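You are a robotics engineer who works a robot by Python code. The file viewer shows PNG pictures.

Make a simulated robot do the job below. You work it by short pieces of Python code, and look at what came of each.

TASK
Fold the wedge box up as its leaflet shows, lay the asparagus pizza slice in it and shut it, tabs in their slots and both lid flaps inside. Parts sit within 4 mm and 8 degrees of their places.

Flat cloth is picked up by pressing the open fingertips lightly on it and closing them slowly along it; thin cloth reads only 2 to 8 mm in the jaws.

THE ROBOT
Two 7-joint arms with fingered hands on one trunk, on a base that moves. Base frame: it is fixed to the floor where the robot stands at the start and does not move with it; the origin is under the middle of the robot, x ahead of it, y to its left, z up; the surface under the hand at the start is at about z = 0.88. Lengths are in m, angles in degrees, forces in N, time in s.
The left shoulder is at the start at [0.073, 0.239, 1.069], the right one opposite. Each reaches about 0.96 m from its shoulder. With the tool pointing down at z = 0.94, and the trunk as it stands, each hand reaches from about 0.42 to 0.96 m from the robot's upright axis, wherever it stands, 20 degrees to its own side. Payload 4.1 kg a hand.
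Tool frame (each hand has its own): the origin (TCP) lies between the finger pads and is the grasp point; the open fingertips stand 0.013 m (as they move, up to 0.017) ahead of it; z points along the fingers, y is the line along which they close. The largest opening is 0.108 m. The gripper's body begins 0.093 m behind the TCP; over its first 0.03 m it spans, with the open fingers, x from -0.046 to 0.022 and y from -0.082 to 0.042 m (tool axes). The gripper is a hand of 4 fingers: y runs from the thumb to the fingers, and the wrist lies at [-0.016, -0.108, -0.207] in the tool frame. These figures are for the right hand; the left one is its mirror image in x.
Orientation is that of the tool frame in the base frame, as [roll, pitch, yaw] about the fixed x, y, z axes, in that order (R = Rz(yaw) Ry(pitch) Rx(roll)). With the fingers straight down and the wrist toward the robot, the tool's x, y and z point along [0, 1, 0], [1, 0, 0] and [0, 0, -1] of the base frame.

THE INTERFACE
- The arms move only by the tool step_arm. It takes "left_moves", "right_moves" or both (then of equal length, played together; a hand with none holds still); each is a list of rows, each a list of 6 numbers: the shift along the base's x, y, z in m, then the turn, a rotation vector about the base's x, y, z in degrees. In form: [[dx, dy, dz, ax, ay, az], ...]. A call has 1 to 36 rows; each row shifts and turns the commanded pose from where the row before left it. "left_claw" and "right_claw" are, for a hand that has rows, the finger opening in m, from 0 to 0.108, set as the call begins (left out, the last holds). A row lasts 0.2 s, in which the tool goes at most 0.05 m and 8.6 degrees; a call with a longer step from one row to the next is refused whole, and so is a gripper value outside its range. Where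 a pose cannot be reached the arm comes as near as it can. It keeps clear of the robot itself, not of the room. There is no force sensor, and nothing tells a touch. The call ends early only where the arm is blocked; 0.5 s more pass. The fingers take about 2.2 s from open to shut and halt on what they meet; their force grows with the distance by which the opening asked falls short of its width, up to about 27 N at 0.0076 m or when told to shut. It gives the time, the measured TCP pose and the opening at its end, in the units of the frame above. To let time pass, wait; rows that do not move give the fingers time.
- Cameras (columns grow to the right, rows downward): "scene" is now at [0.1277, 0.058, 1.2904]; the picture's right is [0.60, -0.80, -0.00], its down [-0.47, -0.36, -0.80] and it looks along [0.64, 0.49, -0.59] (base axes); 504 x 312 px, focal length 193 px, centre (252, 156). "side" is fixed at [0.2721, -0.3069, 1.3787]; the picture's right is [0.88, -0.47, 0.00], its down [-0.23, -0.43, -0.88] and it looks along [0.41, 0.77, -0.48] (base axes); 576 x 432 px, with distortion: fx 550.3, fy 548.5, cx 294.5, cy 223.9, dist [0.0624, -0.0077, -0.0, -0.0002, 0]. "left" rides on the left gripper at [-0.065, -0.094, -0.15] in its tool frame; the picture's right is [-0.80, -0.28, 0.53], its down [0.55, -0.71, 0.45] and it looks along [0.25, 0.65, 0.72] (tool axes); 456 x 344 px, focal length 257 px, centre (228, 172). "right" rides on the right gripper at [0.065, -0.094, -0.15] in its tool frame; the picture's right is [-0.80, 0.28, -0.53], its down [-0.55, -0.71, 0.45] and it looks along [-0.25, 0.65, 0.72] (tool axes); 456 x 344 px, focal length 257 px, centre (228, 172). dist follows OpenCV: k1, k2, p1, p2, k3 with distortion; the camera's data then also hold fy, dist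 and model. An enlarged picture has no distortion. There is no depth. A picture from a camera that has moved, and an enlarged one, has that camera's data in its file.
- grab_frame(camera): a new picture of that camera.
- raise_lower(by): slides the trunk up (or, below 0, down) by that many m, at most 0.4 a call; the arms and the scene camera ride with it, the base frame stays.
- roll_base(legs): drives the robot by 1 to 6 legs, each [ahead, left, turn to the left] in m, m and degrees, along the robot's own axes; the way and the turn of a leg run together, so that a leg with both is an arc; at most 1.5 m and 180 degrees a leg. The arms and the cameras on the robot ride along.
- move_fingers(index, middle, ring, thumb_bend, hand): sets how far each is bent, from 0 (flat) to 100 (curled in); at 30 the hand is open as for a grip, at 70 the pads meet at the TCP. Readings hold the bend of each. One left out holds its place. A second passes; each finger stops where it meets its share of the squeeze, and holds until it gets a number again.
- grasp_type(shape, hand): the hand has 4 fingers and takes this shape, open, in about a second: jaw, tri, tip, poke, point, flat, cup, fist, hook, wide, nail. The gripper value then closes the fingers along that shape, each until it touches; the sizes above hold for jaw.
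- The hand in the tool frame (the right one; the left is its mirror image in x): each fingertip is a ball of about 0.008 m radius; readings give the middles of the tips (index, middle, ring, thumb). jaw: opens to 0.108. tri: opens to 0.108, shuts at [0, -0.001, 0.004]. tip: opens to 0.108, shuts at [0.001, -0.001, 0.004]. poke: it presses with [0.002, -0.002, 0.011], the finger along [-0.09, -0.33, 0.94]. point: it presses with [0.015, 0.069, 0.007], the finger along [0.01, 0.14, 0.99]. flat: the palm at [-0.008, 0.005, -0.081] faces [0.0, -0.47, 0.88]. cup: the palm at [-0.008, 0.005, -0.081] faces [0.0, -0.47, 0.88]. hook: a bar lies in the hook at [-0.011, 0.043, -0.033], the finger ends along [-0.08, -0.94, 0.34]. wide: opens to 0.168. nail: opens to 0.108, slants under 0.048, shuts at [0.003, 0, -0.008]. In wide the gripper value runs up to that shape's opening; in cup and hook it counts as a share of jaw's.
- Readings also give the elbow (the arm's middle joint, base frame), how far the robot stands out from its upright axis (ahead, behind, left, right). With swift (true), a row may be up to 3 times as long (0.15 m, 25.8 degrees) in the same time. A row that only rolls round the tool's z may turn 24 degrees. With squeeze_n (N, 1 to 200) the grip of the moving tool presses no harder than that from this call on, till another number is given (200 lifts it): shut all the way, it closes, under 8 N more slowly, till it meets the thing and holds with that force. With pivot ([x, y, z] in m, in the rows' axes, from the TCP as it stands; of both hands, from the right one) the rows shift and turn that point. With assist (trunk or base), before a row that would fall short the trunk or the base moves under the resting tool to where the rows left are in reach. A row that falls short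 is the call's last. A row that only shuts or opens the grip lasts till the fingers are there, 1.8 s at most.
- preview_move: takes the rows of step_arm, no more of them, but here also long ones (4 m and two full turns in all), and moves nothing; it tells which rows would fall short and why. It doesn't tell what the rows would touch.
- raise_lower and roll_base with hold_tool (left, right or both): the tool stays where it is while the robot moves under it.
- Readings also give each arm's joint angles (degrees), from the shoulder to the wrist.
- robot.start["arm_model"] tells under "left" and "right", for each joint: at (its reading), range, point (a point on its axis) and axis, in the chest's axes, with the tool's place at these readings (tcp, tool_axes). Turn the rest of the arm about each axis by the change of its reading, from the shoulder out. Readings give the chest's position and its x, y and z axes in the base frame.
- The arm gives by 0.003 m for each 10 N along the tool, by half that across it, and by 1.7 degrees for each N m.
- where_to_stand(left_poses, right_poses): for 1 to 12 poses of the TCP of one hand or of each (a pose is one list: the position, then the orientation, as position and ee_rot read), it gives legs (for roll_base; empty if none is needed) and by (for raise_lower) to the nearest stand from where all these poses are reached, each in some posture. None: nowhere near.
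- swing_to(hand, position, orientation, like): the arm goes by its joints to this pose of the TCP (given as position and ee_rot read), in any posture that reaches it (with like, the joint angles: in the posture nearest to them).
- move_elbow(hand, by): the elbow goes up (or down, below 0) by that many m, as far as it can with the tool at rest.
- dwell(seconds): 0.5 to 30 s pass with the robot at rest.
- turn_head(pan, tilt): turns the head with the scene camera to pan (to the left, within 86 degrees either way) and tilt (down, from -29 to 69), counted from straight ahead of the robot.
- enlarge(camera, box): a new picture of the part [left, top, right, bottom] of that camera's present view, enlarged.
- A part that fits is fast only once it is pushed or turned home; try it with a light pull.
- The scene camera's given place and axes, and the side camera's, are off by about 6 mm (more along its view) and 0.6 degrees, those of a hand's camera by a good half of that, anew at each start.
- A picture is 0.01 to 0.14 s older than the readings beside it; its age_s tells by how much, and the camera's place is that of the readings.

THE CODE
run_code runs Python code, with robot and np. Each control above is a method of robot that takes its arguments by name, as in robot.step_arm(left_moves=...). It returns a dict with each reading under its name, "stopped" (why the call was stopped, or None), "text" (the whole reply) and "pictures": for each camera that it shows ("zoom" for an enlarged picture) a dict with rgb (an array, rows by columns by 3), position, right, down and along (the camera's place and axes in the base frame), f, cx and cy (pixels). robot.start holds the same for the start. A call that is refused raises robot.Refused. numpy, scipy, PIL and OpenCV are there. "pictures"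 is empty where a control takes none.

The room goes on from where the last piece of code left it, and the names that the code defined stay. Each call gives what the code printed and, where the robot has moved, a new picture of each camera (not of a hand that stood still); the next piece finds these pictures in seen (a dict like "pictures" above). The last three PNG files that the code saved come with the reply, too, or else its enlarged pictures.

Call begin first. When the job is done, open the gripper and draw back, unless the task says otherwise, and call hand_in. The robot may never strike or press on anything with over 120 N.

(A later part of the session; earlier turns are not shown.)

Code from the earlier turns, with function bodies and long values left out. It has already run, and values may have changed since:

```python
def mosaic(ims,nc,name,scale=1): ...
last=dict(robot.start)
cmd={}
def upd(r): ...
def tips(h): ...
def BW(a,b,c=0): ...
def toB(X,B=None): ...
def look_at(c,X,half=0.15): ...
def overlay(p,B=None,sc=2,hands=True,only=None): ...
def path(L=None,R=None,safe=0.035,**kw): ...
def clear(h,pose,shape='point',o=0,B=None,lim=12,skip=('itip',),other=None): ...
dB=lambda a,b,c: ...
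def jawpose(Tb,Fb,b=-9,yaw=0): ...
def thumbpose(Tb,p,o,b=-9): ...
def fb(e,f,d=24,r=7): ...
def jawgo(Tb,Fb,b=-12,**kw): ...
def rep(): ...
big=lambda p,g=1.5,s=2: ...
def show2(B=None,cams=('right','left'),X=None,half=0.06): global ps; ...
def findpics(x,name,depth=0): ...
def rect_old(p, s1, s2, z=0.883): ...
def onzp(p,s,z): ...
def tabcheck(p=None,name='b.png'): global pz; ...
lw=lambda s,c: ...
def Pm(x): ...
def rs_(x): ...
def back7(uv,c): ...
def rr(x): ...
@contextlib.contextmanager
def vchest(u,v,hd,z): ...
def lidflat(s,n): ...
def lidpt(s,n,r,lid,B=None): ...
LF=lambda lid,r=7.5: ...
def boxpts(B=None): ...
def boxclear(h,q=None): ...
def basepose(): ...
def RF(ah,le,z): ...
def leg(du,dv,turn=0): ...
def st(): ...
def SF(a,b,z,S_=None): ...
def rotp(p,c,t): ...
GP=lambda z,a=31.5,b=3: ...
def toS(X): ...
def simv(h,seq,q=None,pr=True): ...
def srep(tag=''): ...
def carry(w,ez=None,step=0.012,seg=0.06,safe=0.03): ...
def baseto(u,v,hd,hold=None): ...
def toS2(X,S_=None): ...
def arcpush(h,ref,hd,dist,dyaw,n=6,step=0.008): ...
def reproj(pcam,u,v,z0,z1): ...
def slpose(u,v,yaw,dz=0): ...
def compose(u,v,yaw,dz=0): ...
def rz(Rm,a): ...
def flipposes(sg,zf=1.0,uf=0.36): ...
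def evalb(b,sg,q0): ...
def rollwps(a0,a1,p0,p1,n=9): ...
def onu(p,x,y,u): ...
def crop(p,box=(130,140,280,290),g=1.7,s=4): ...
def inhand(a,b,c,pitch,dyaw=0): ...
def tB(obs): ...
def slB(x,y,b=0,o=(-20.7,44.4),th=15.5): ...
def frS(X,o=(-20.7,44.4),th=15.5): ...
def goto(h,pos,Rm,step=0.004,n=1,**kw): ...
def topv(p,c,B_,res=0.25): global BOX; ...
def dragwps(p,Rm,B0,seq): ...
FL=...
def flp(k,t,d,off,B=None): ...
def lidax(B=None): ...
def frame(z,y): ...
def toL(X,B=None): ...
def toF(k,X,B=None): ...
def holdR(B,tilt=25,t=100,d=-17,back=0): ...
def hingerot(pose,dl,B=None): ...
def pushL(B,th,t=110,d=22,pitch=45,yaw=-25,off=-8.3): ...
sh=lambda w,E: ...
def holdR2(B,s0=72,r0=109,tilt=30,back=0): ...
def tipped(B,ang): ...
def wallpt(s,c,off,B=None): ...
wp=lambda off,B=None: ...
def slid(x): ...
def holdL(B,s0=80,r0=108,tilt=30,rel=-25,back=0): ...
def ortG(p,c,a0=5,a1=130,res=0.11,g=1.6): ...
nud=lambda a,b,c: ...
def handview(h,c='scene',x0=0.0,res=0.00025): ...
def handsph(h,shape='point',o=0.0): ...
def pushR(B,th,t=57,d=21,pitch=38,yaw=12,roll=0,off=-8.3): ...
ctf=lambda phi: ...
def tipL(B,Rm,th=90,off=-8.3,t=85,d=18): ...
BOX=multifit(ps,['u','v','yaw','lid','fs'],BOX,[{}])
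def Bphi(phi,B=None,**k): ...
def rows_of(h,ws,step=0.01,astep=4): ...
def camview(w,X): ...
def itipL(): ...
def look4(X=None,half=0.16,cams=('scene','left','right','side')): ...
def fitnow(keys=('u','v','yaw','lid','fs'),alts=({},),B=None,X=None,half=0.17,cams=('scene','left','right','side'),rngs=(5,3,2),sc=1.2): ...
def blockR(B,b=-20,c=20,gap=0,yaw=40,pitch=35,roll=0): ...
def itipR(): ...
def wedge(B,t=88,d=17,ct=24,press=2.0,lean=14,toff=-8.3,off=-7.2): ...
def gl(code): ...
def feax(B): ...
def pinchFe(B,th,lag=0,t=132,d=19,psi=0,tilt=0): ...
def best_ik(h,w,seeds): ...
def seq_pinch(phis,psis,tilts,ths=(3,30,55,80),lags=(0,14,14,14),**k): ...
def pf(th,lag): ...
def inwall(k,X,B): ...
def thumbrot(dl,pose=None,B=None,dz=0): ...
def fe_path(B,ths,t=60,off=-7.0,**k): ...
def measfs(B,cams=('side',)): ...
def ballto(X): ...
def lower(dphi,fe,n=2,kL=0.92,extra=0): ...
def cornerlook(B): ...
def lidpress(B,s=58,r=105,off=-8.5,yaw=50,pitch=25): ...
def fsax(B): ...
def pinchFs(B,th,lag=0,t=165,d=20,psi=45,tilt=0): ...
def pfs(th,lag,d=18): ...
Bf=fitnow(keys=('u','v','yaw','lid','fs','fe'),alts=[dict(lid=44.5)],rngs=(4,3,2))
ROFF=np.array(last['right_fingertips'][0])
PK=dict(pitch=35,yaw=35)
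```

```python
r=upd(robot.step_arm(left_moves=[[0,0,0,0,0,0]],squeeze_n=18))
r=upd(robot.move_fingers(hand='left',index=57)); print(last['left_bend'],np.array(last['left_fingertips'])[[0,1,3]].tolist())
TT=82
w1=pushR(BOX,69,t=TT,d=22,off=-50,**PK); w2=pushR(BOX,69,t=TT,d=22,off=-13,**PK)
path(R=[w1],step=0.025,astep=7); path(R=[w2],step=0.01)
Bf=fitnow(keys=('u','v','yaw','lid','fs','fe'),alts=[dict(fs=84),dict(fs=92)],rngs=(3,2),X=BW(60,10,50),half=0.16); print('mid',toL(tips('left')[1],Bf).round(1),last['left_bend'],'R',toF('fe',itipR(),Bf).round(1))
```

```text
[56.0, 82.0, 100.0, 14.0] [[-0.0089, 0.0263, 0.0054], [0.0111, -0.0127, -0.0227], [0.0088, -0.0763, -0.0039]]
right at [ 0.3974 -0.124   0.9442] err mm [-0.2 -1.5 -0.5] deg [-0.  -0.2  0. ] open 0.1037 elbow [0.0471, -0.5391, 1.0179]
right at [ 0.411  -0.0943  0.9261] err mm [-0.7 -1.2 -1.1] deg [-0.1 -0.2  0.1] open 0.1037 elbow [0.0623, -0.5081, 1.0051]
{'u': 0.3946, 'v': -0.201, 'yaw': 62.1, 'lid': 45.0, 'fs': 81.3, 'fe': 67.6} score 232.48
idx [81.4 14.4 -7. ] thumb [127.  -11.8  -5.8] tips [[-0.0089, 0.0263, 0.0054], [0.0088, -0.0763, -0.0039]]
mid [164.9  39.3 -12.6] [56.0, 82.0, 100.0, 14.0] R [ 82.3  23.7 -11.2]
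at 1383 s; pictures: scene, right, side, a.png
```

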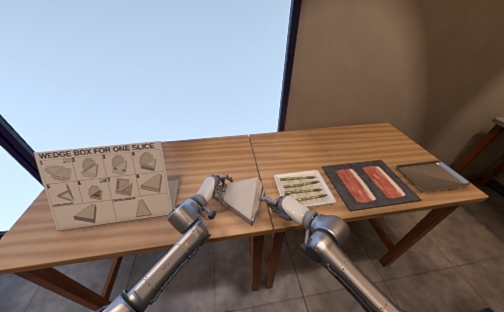

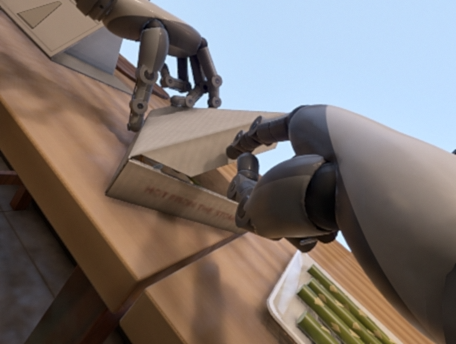

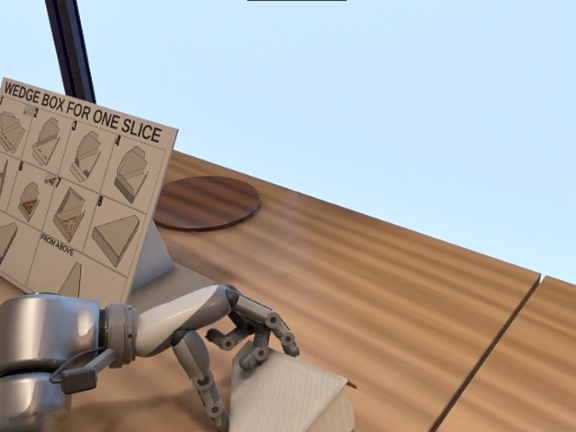

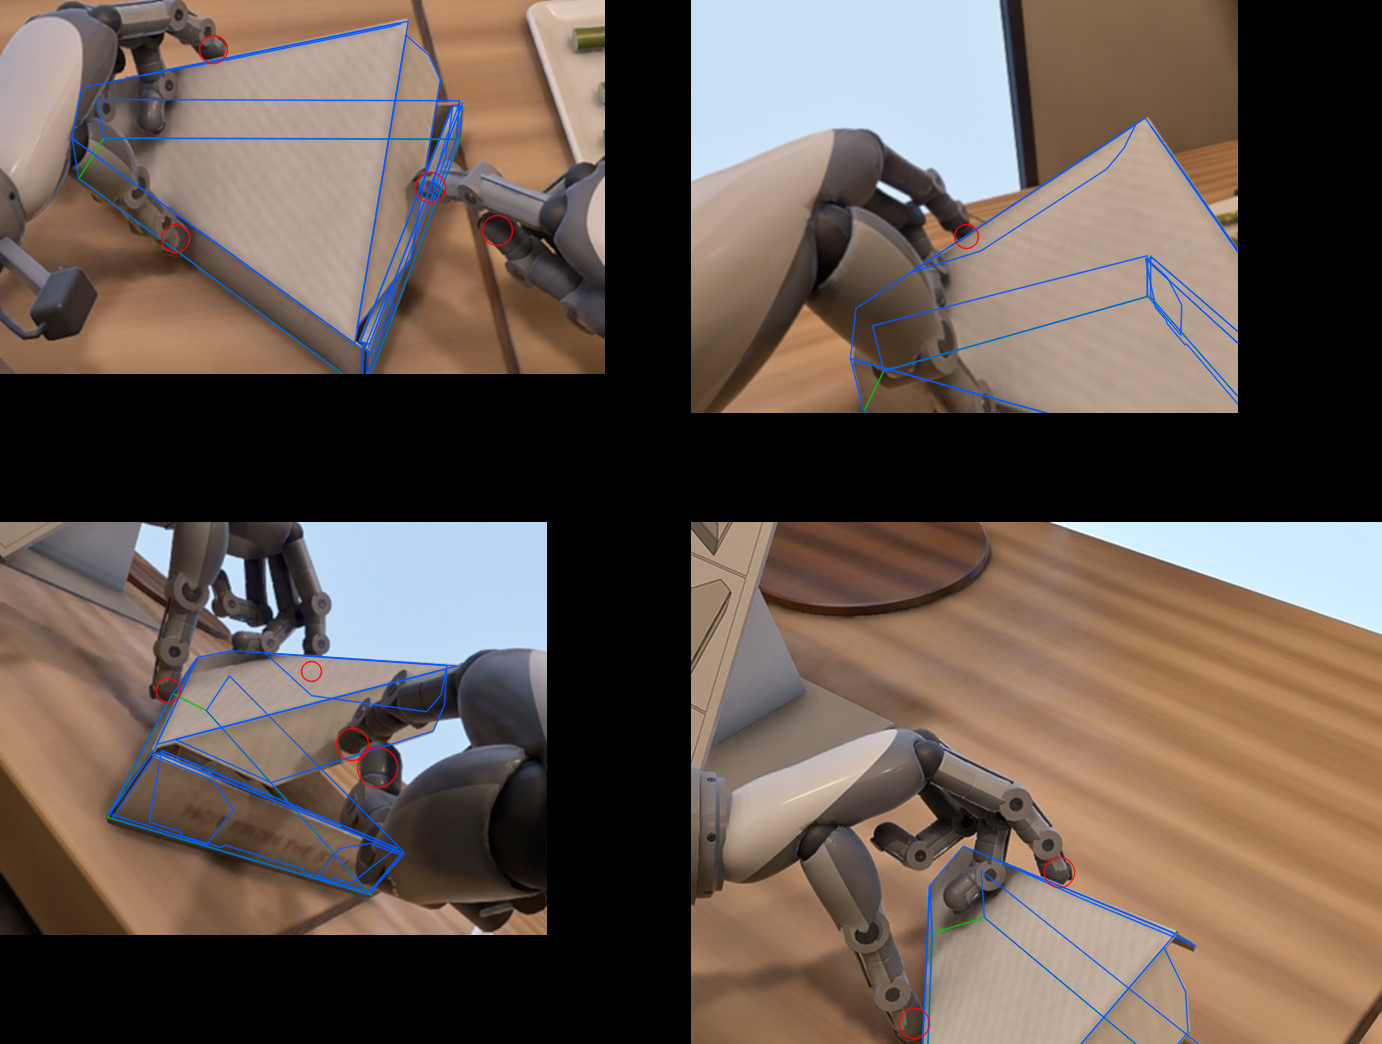

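```python
BOX.update({k:Bf[k] for k in('u','v','yaw','lid','fs','fe')})
path(R=[ballto(flp('fe',TT,d,o,dict(BOX,fe=th))) for th,d,o in((72,22.5,-8),(84,21,-8),(96,19.5,-8))],step=0.005)
Bf=fitnow(keys=('u','v','yaw','lid','fs','fe'),alts=[dict(fe=94,fs=84),dict(fe=86,fs=84)],rngs=(4,3,2),X=BW(60,10,50),half=0.16); print('mid',toL(tips('left')[1],Bf).round(1),last['left_bend'],'R',toF('fe',itipR(),Bf).round(1),'corner',toB(flp('fe',42,31.5,-1,Bf)).round(1))
```

```text
right at [ 0.4146 -0.0825  0.9227] err mm [-0.9 -1.6  0.7] deg [ 0.3 -0.3  0. ] open 0.1037 elbow [0.0627, -0.4935, 0.9997]
{'u': 0.3961, 'v': -0.2008, 'yaw': 62.7, 'lid': 45.7, 'fs': 86.9, 'fe': 90.0} score 236.31
idx [82.3 13.2 -7.9] thumb [126.7 -11.9  -6. ] tips [[-0.0089, 0.0263, 0.0054], [0.0088, -0.0763, -0.0039]]
mid [164.4  39.3 -12.6] [56.0, 82.0, 100.0, 14.0] R [82.7 17.3 -9.1] corner [ 2.7 31.1 40.8]
at 1384 s; pictures: scene, right, side, a.png
```

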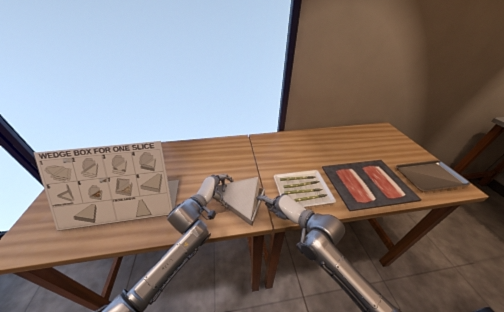

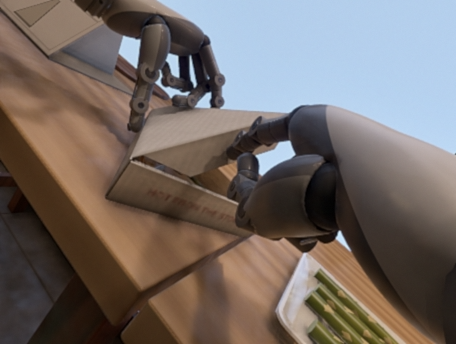

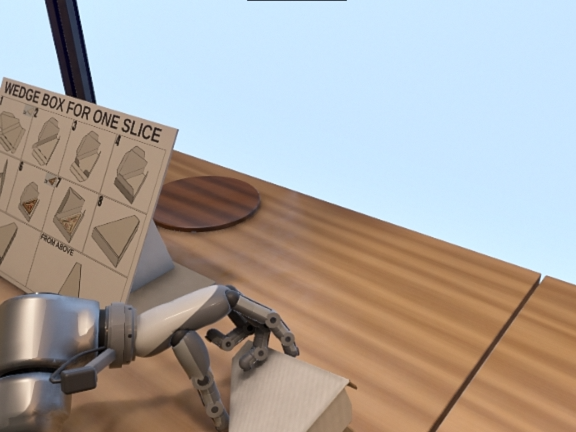

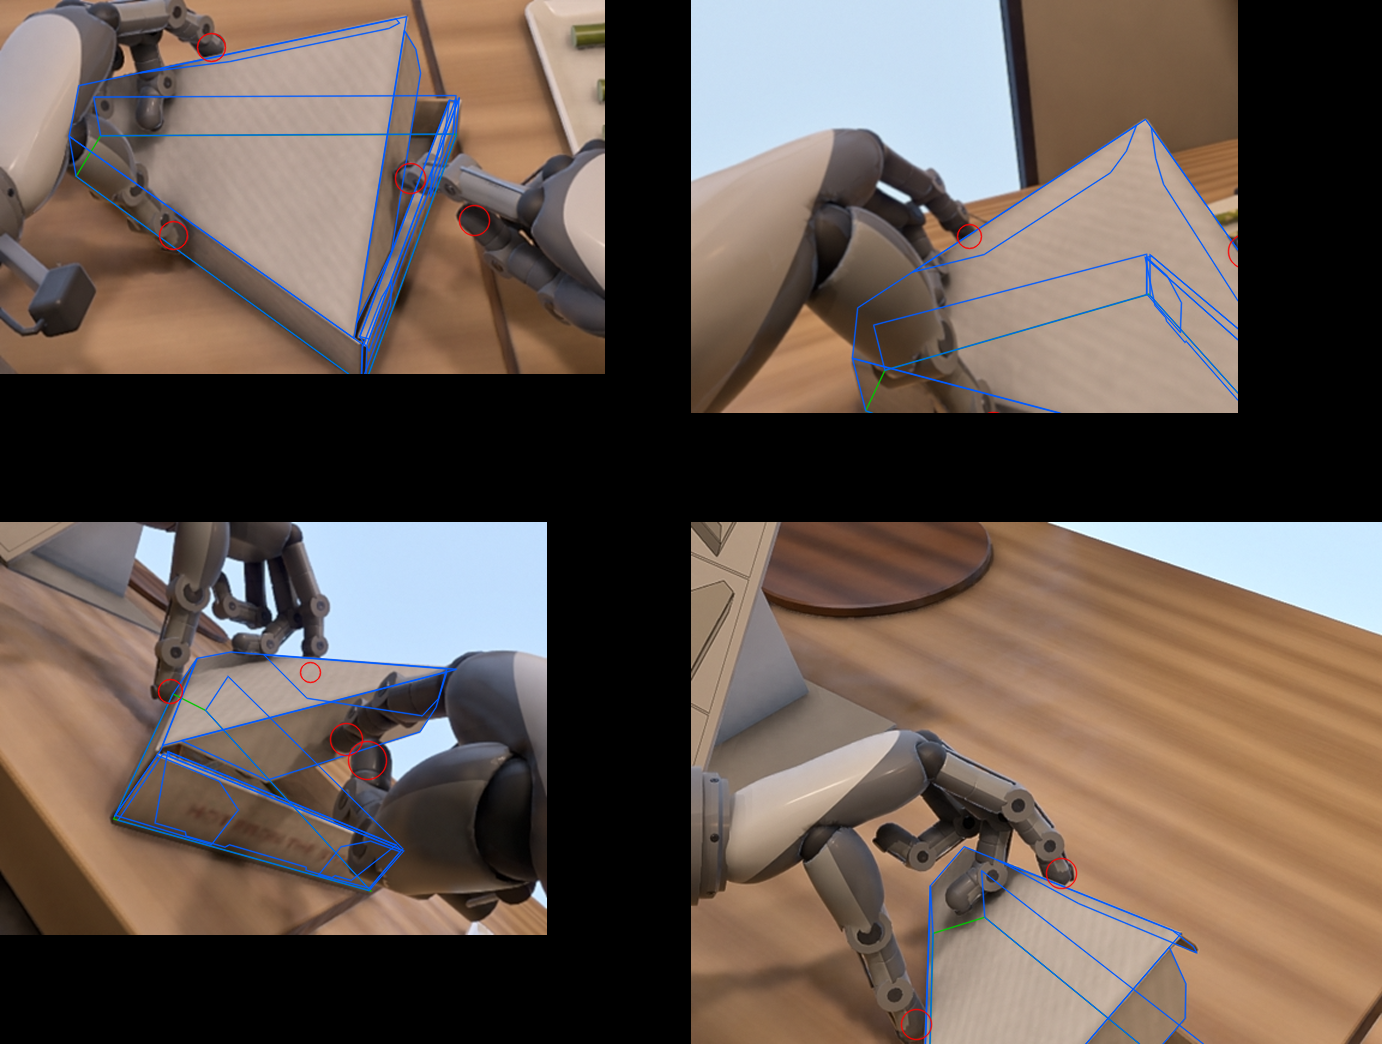

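```python
BOX.update({k:Bf[k] for k in('u','v','yaw','lid','fs','fe')})
def lower(dphi,fe,n=2,kL=0.92,extra=0):
    t,d,off=toF('fe',itipR()); L=[];R=[]
    for f in np.arange(1,n+1)/n:
        B=dict(BOX,lid=BOX['lid']+dphi*f,fe=BOX['fe']+(fe-BOX['fe'])*min(1,f*2)); L.append(thumbrot(dphi*f*kL)); R.append(ballto(flp('fe',t,d,off+extra,B)))
    path(L=L,R=R,step=0.004,astep=2.5)
lower(2.5,98)
Bf=fitnow(keys=('u','v','yaw','lid','fs','fe'),alts=[dict(fe=97,lid=48),dict(fe=93,lid=48)],rngs=(3,2),X=BW(60,10,50),half=0.16); print('mid',toL(tips('left')[1],Bf).round(1),last['left_bend'],'R',toF('fe',itipR(),Bf).round(1),'corner',toB(flp('fe',42,31.5,-1,Bf)).round(1)); cornerlook(Bf)
```

```text
left at [0.4654 0.1034 0.9508] err mm [0.5 1.9 0. ] deg [ 0.1  0.1 -0. ] open 0.0885 elbow [-0.0767, 0.2353, 1.0174]
right at [ 0.4185 -0.0833  0.919 ] err mm [ 0.4 -3.8  1.5] deg [ 0.3 -0.3 -0.1] open 0.0 elbow [0.0652, -0.4927, 0.9993]
{'u': 0.3965, 'v': -0.2, 'yaw': 62.8, 'lid': 47.9, 'fs': 86.5, 'fe': 100.1} score 237.06
idx [82.6 12.2 -6.6] thumb [127.  -11.1  -6.8] tips [[-0.0093, 0.0249, 0.0054], [0.0088, -0.0763, -0.0039]]
mid [164.5  39.5 -13.4] [57.0, 82.0, 100.0, 13.0] R [ 84.3  17.1 -11. ] corner [ 8.6 31.9 37.9]
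at 1385 s; pictures: scene, right, side, a.png, b.png
```

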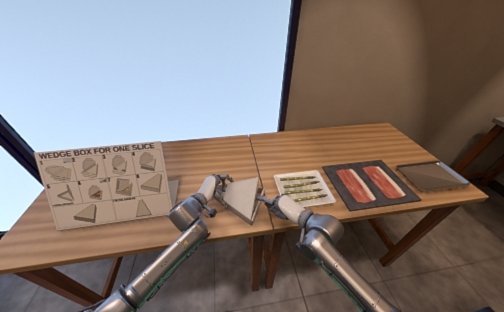

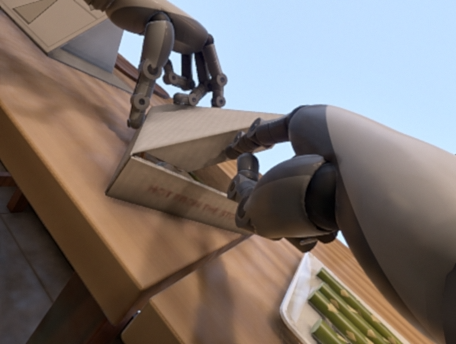

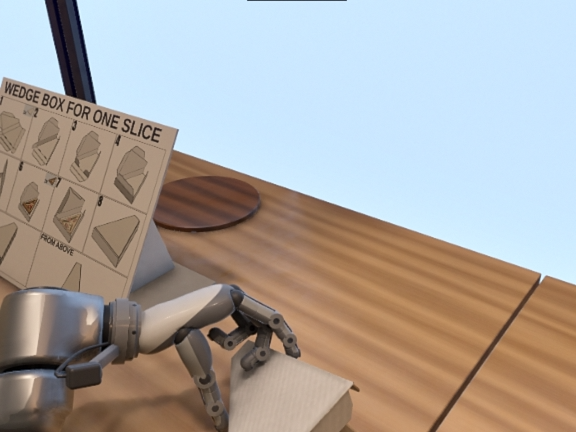

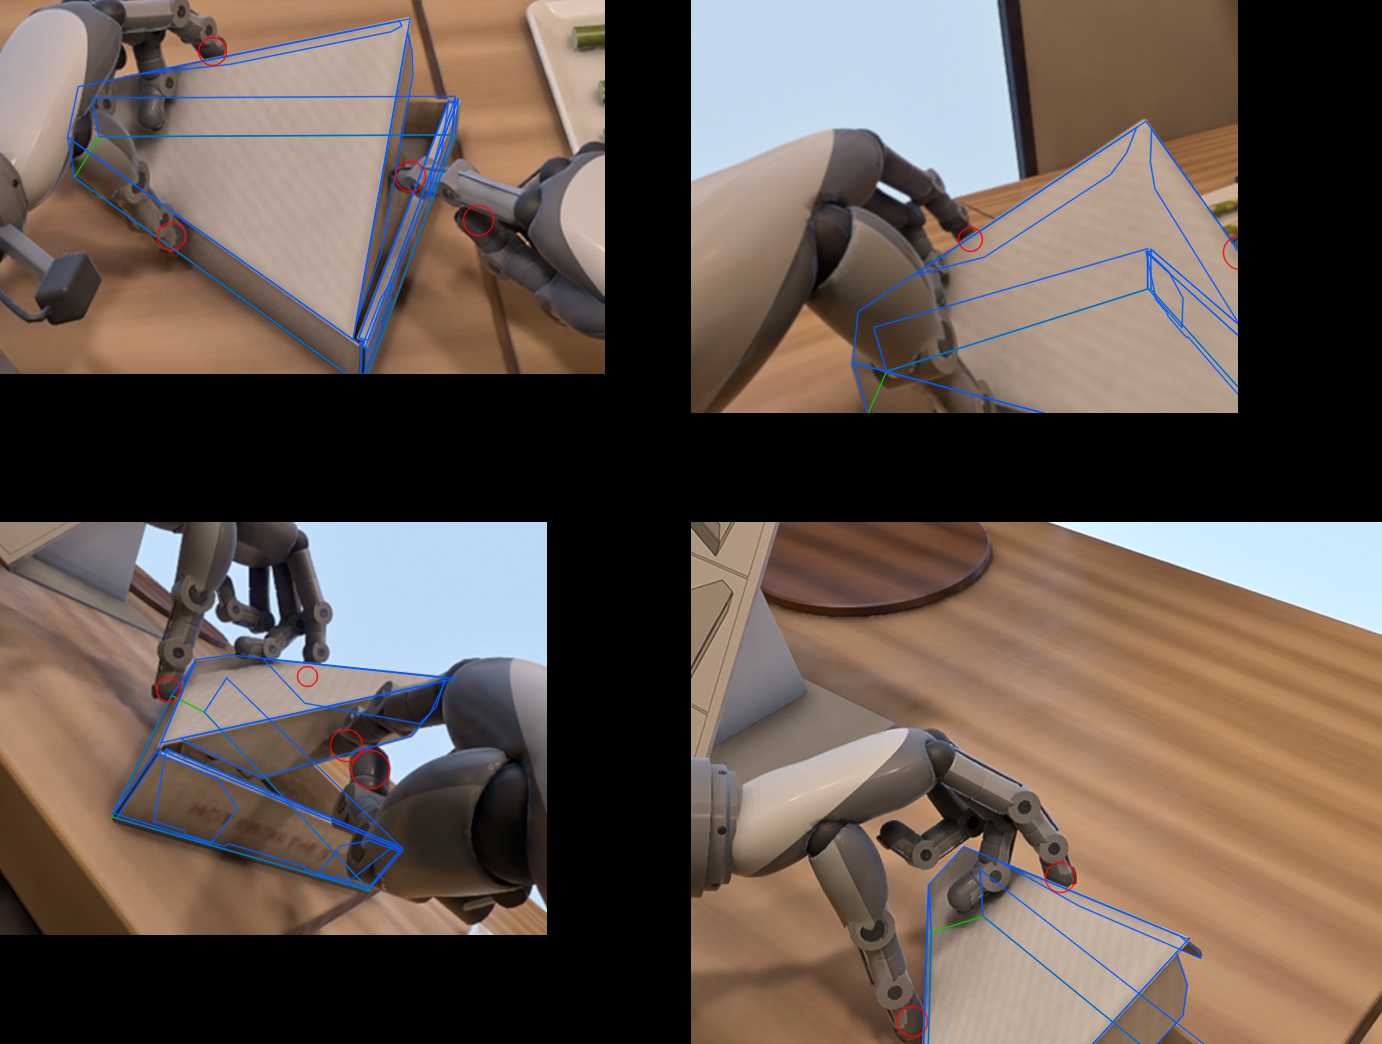

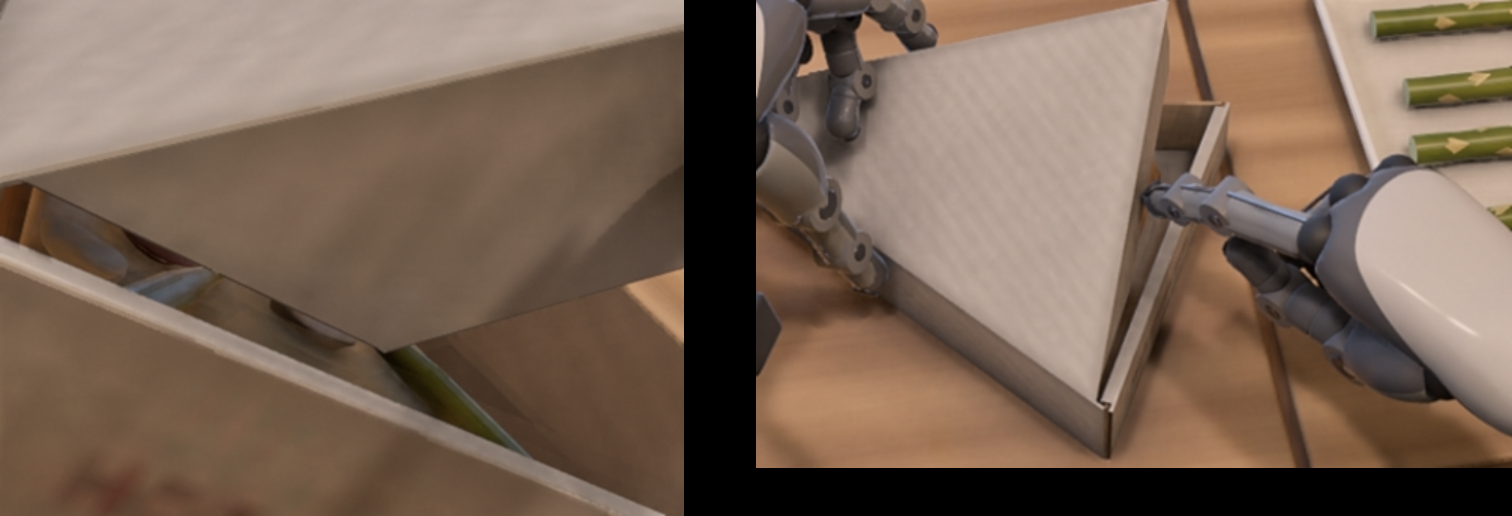

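```python
BOX.update({k:Bf[k] for k in('u','v','yaw','lid','fs','fe')})
t_,d_,o_=toF('fe',itipR()); L=[];R=[]
for dp,fe in((4,99),(8,98),(12,96),(16,94)):
    L.append(thumbrot(dp*0.93)); R.append(ballto(flp('fe',t_,d_,o_,dict(BOX,lid=BOX['lid']+dp,fe=fe))))
path(L=L,R=R,step=0.004,astep=2.5)
Bf=fitnow(keys=('u','v','yaw','lid','fs','fe'),alts=[dict(fe=96,lid=64),dict(fe=96,lid=60)],rngs=(3,2),X=BW(60,10,50),half=0.16); print('mid',toL(tips('left')[1],Bf).round(1),last['left_bend'],'R',toF('fe',itipR(),Bf).round(1),'corner',toB(flp('fe',42,31.5,-1,Bf)).round(1)); cornerlook(Bf)
```

```text
left at [0.4733 0.0982 0.9349] err mm [-0.1  0.5 -0.3] deg [0.2 0.2 0.1] open 0.0883 elbow [-0.0296, 0.2766, 1.0556]
right at [ 0.4258 -0.0861  0.8971] err mm [ 0.8 -1.6  0.5] deg [ 0.1 -0.2  0. ] open 0.1035 elbow [0.0719, -0.5, 1.0032]
{'u': 0.3959, 'v': -0.2002, 'yaw': 62.5, 'lid': 64.6, 'fs': 76.6, 'fe': 92.3} score 212.62
idx [83.7 12.7 -6.2] thumb [125.5 -11.2  -6.8] tips [[-0.0089, 0.0258, 0.0039], [0.0088, -0.0763, -0.0039]]
mid [163.3  40.2 -11.6] [57.0, 82.0, 100.0, 14.0] R [83.7 17.3 -7.4] corner [ 3.5 33.9 23.9]
at 1387 s; pictures: scene, right, left, side, a.png, b.png
```

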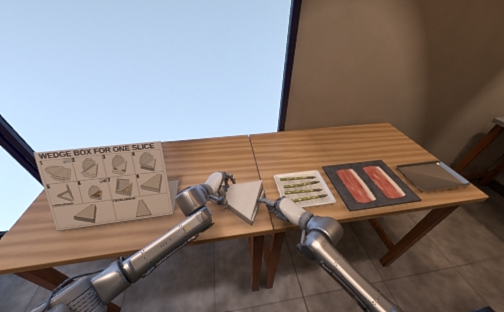

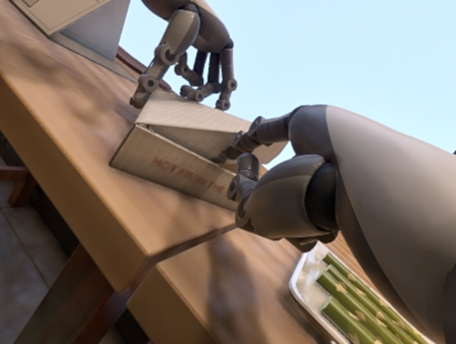

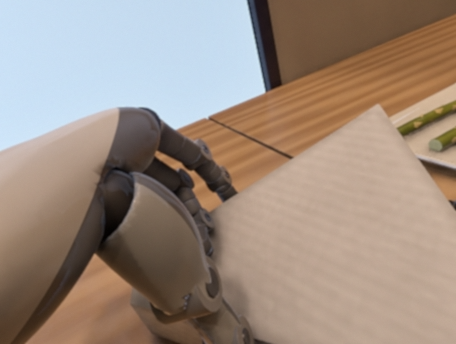

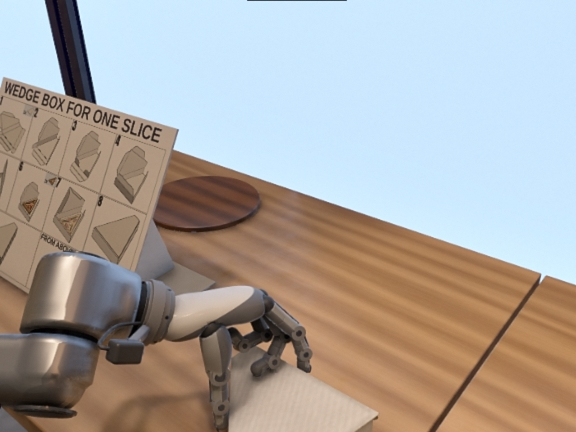

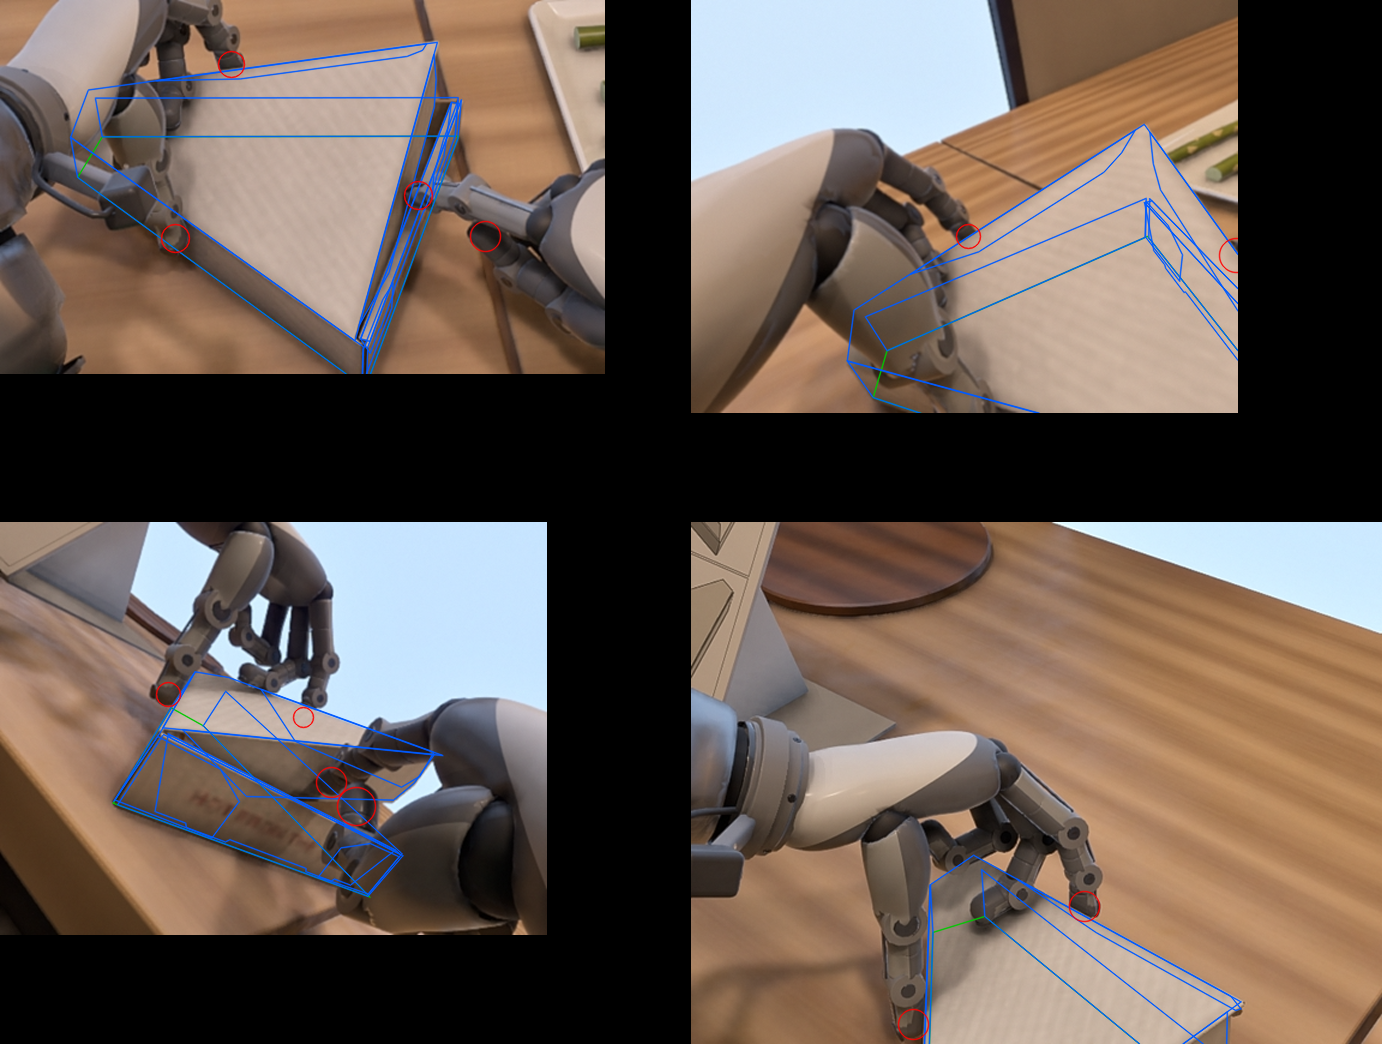

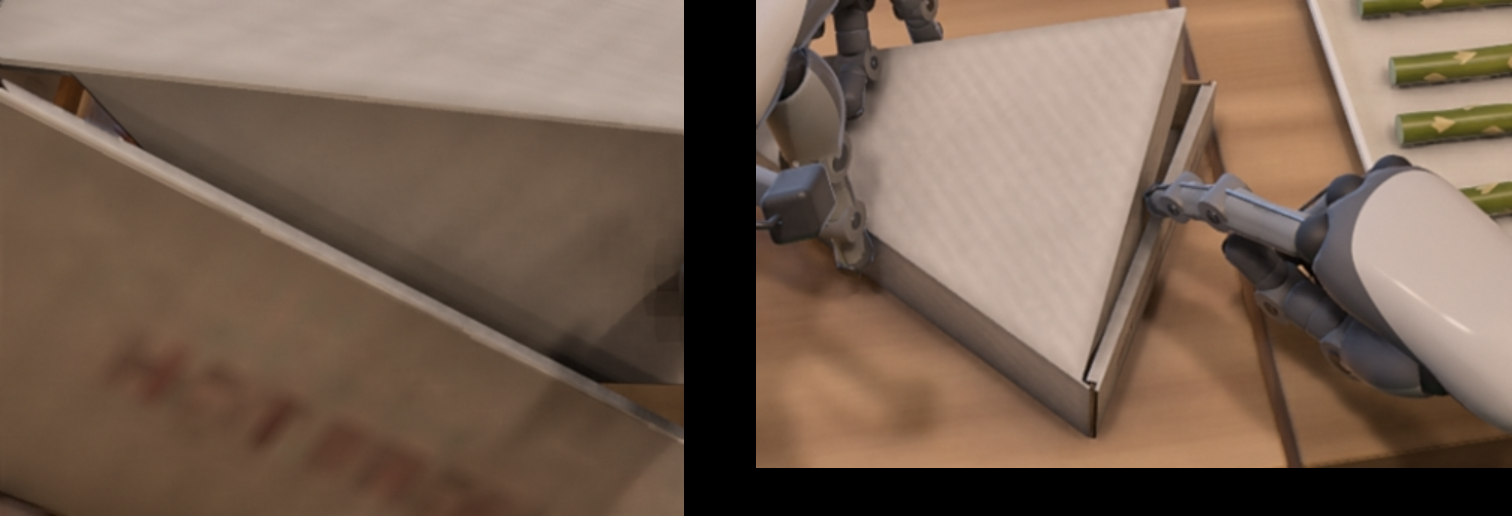

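```python
BOX.update({k:Bf[k] for k in('u','v','yaw','lid','fs','fe')})
BK=dict(b=-3,c=21,yaw=35,pitch=24)
c0=cmd['right']; w1=(c0[0]+dB(-18,0,0),c0[1]); w2=blockR(BOX,**dict(BK,gap=8)); w3=blockR(BOX,**dict(BK,gap=0.8))
for w in(w1,w2,w3): print(toB(w[0]+w[1]@ROFF).round(0),clear('right',w,'point',0,BOX,lim=14,skip=(),other=('left',cmd['left'],'wj',0)))
path(R=[w1,w2,w3],step=0.012,astep=5)
Bf=fitnow(keys=('u','v','yaw','lid','fs'),B=dict(BOX,fe=94),rngs=(3,2),X=BW(70,0,40),half=0.16); BOX.update({k:Bf[k] for k in('u','v','yaw','lid','fs')}); BOX['fe']=94
print('mid',toL(tips('left')[1],Bf).round(1),last['left_bend'],'R',toB(itipR()).round(1))
```

```text
[-17.   0.  53.] {}
[-16.  -3.  21.] {'end': ('itip', 7), 'sp': ('itip', 11), 'inn': ('itip', 11)}
[-9. -3. 21.] {'fe': ('itip', 12), 'end': ('itip', -1), 'sp': ('itip', 5), 'inn': ('itip', 4)}
right at [ 0.425  -0.1022  0.8772] err mm [ 0.9 -2.2  1. ] deg [ 0. -0.  0.] open 0.1035 elbow [0.0884, -0.4961, 1.0036]
{'u': 0.3957, 'v': -0.2014, 'yaw': 62.4, 'lid': 65.6, 'fs': 76.2} score 202.37
idx [83.6 12.3 -7.9] thumb [127.3 -11.   -7.3] tips [[-0.0093, 0.028, 0.005], [0.0096, -0.0749, -0.0042]]
mid [163.7  39.1 -11.1] [55.0, 82.0, 100.0, 14.0] R [-10.1  -3.7  20.5]
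at 1389 s; pictures: scene, right, side, a.png
```

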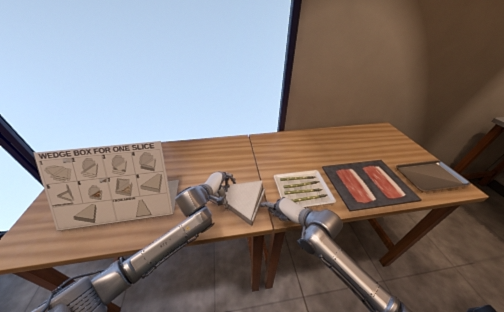

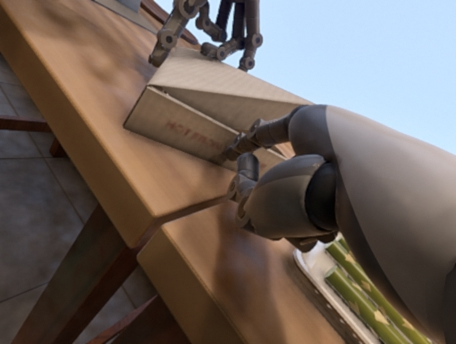

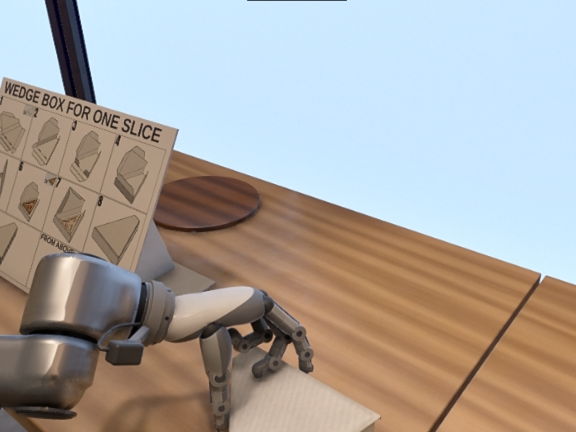

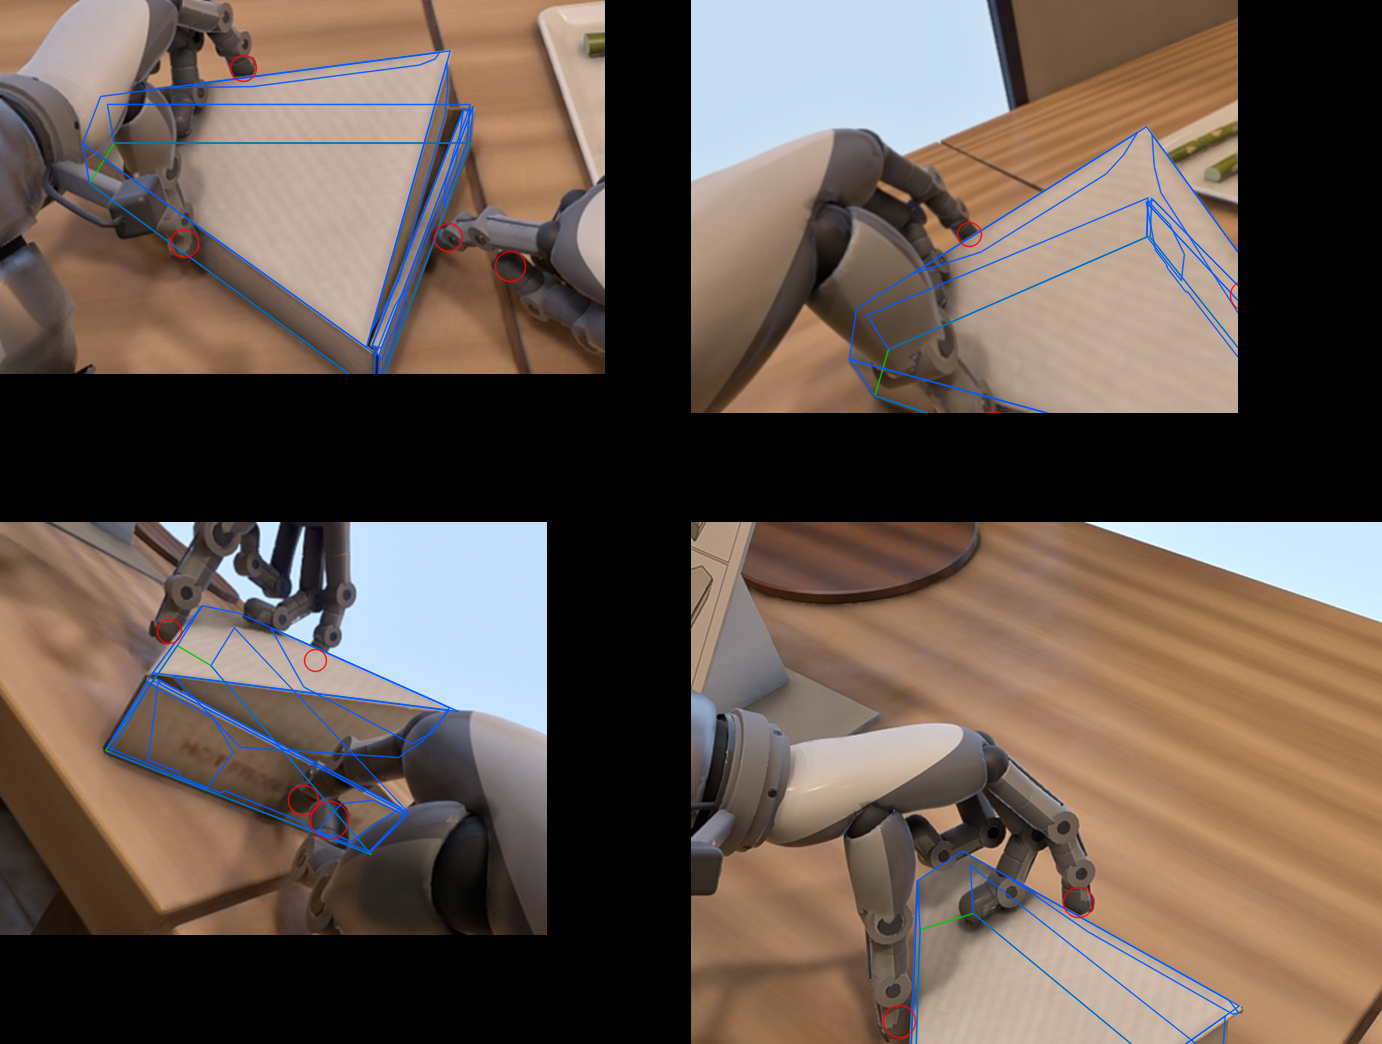

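```python
import inspect
B=fitnow()
print(B)
print(last['left_fingers'] if 'left_fingers' in last else [k for k in last.keys()])
```

```text
{'u': 0.3952, 'v': -0.2013, 'yaw': 62.2, 'lid': 65.7, 'fs': 70.7} score 209.37
idx [83.4 12.9 -7. ] thumb [127.3 -11.   -7.2] tips [[-0.0093, 0.028, 0.005], [0.0096, -0.0749, -0.0042]]
{'u': 0.3951749461764161, 'v': -0.20128482413570511, 'yaw': 62.20686248096505, 'z': 0.8822, 'rx': 0, 'ry': 0, 'wl': 90.98451029769862, 'wr': 91.04684025432957, 'el': 109, 'er': 109, 'lid': 65.72813519347633, 'fs': 70.71114065686317, 'fe': 94, 'end': 89.3934058575676, 'sp': 95, 'inn': 87}
['stopped', 'text', 'time_s', 'left_position', 'left_ee_rot', 'left_opening', 'left_shape', 'left_bend', 'left_fingertips', 'left_joint angles', 'left_elbow', 'right_position', 'right_ee_rot', 'right_opening', 'right_shape', 'right_bend', 'right_fingertips', 'right_joint angles', 'right_elbow', 'trunk travel left (down, up)', 'robot x, y, heading', 'stands out', 'chest position', 'chest axes', 'head pan, tilt', 'pictures', 'arm_model', "right joints allow a turn about the tool's z of", 'right hand out of reach, approached as far as the arm can', "left joints allow a turn about the tool's z of"]
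at 1389 s; pictures: a.png
```

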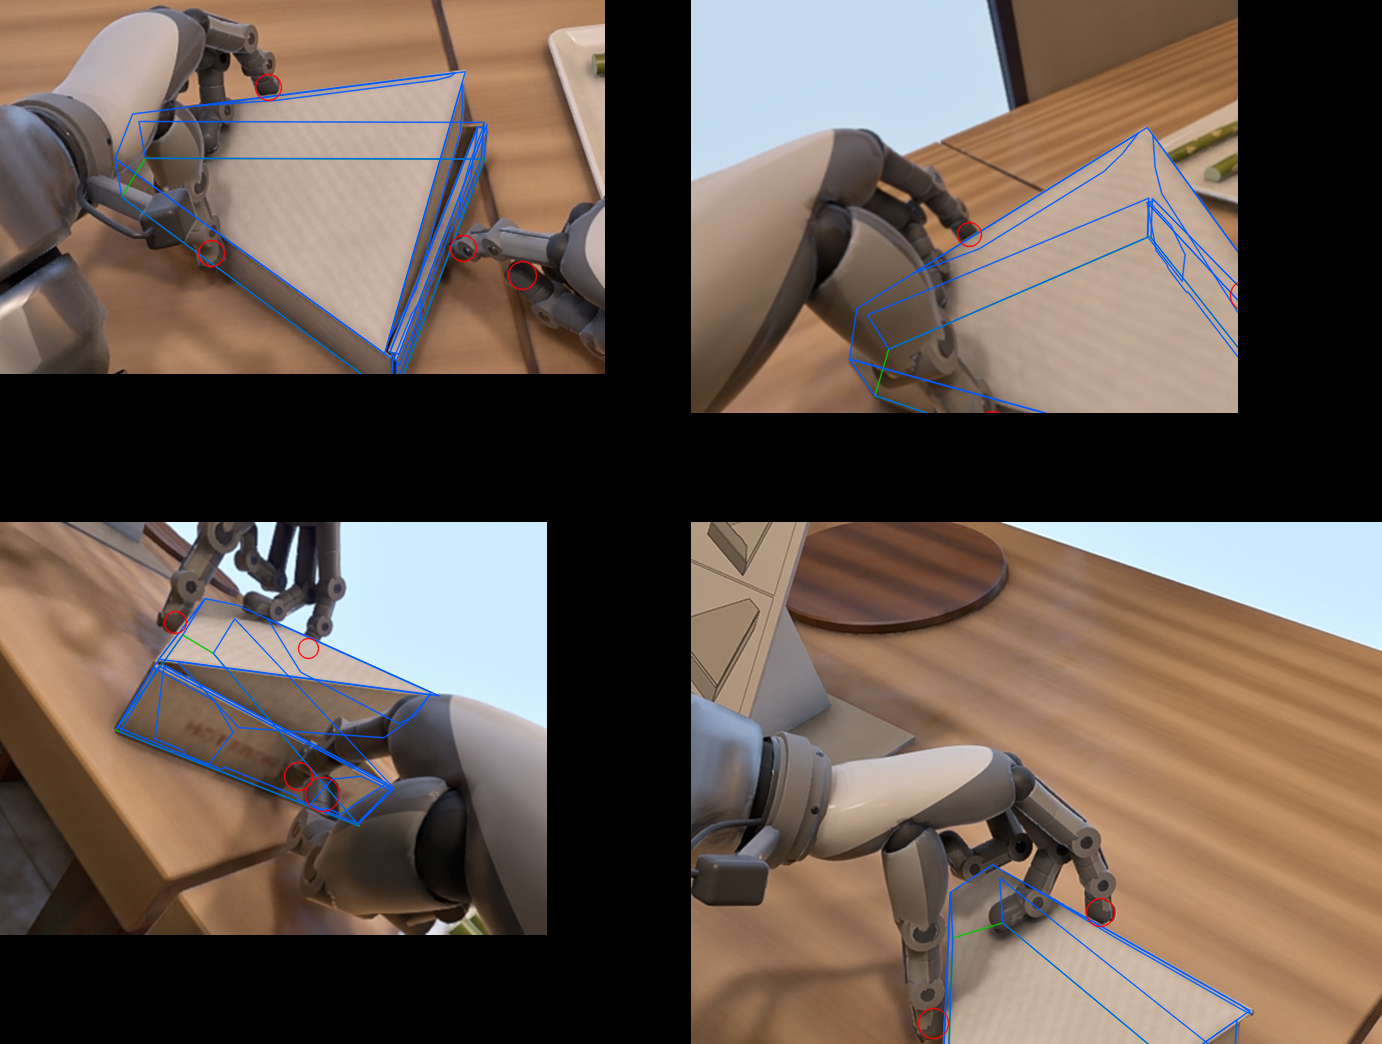

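```python
print(last['left_bend'], last['left_opening'], last['left_position'], last['left_ee_rot'])
zs=[look_at(c,flp('fs',185,12,0,B),0.05) for c in ('scene','left','right','side')]
mosaic([p['rgb'] for p in zs],2,'b.png')
mosaic([overlay(p,B,sc=1.0,hands=False) for p in zs],2,'a.png')
print(FL)
```

```text
[55.0, 82.0, 100.0, 14.0] 0.0901 [0.473, 0.0978, 0.9348] [157.1, 21.4, 91.3]
{'fe': (array([ 19. , 119.2]), array([0.624 , 0.7814]), array([-0.7814,  0.624 ])), 'fs': (array([234.,  73.]), array([-0.5411,  0.841 ]), array([0.841 , 0.5411]))}
at 1389 s; pictures: b.png, a.png
```

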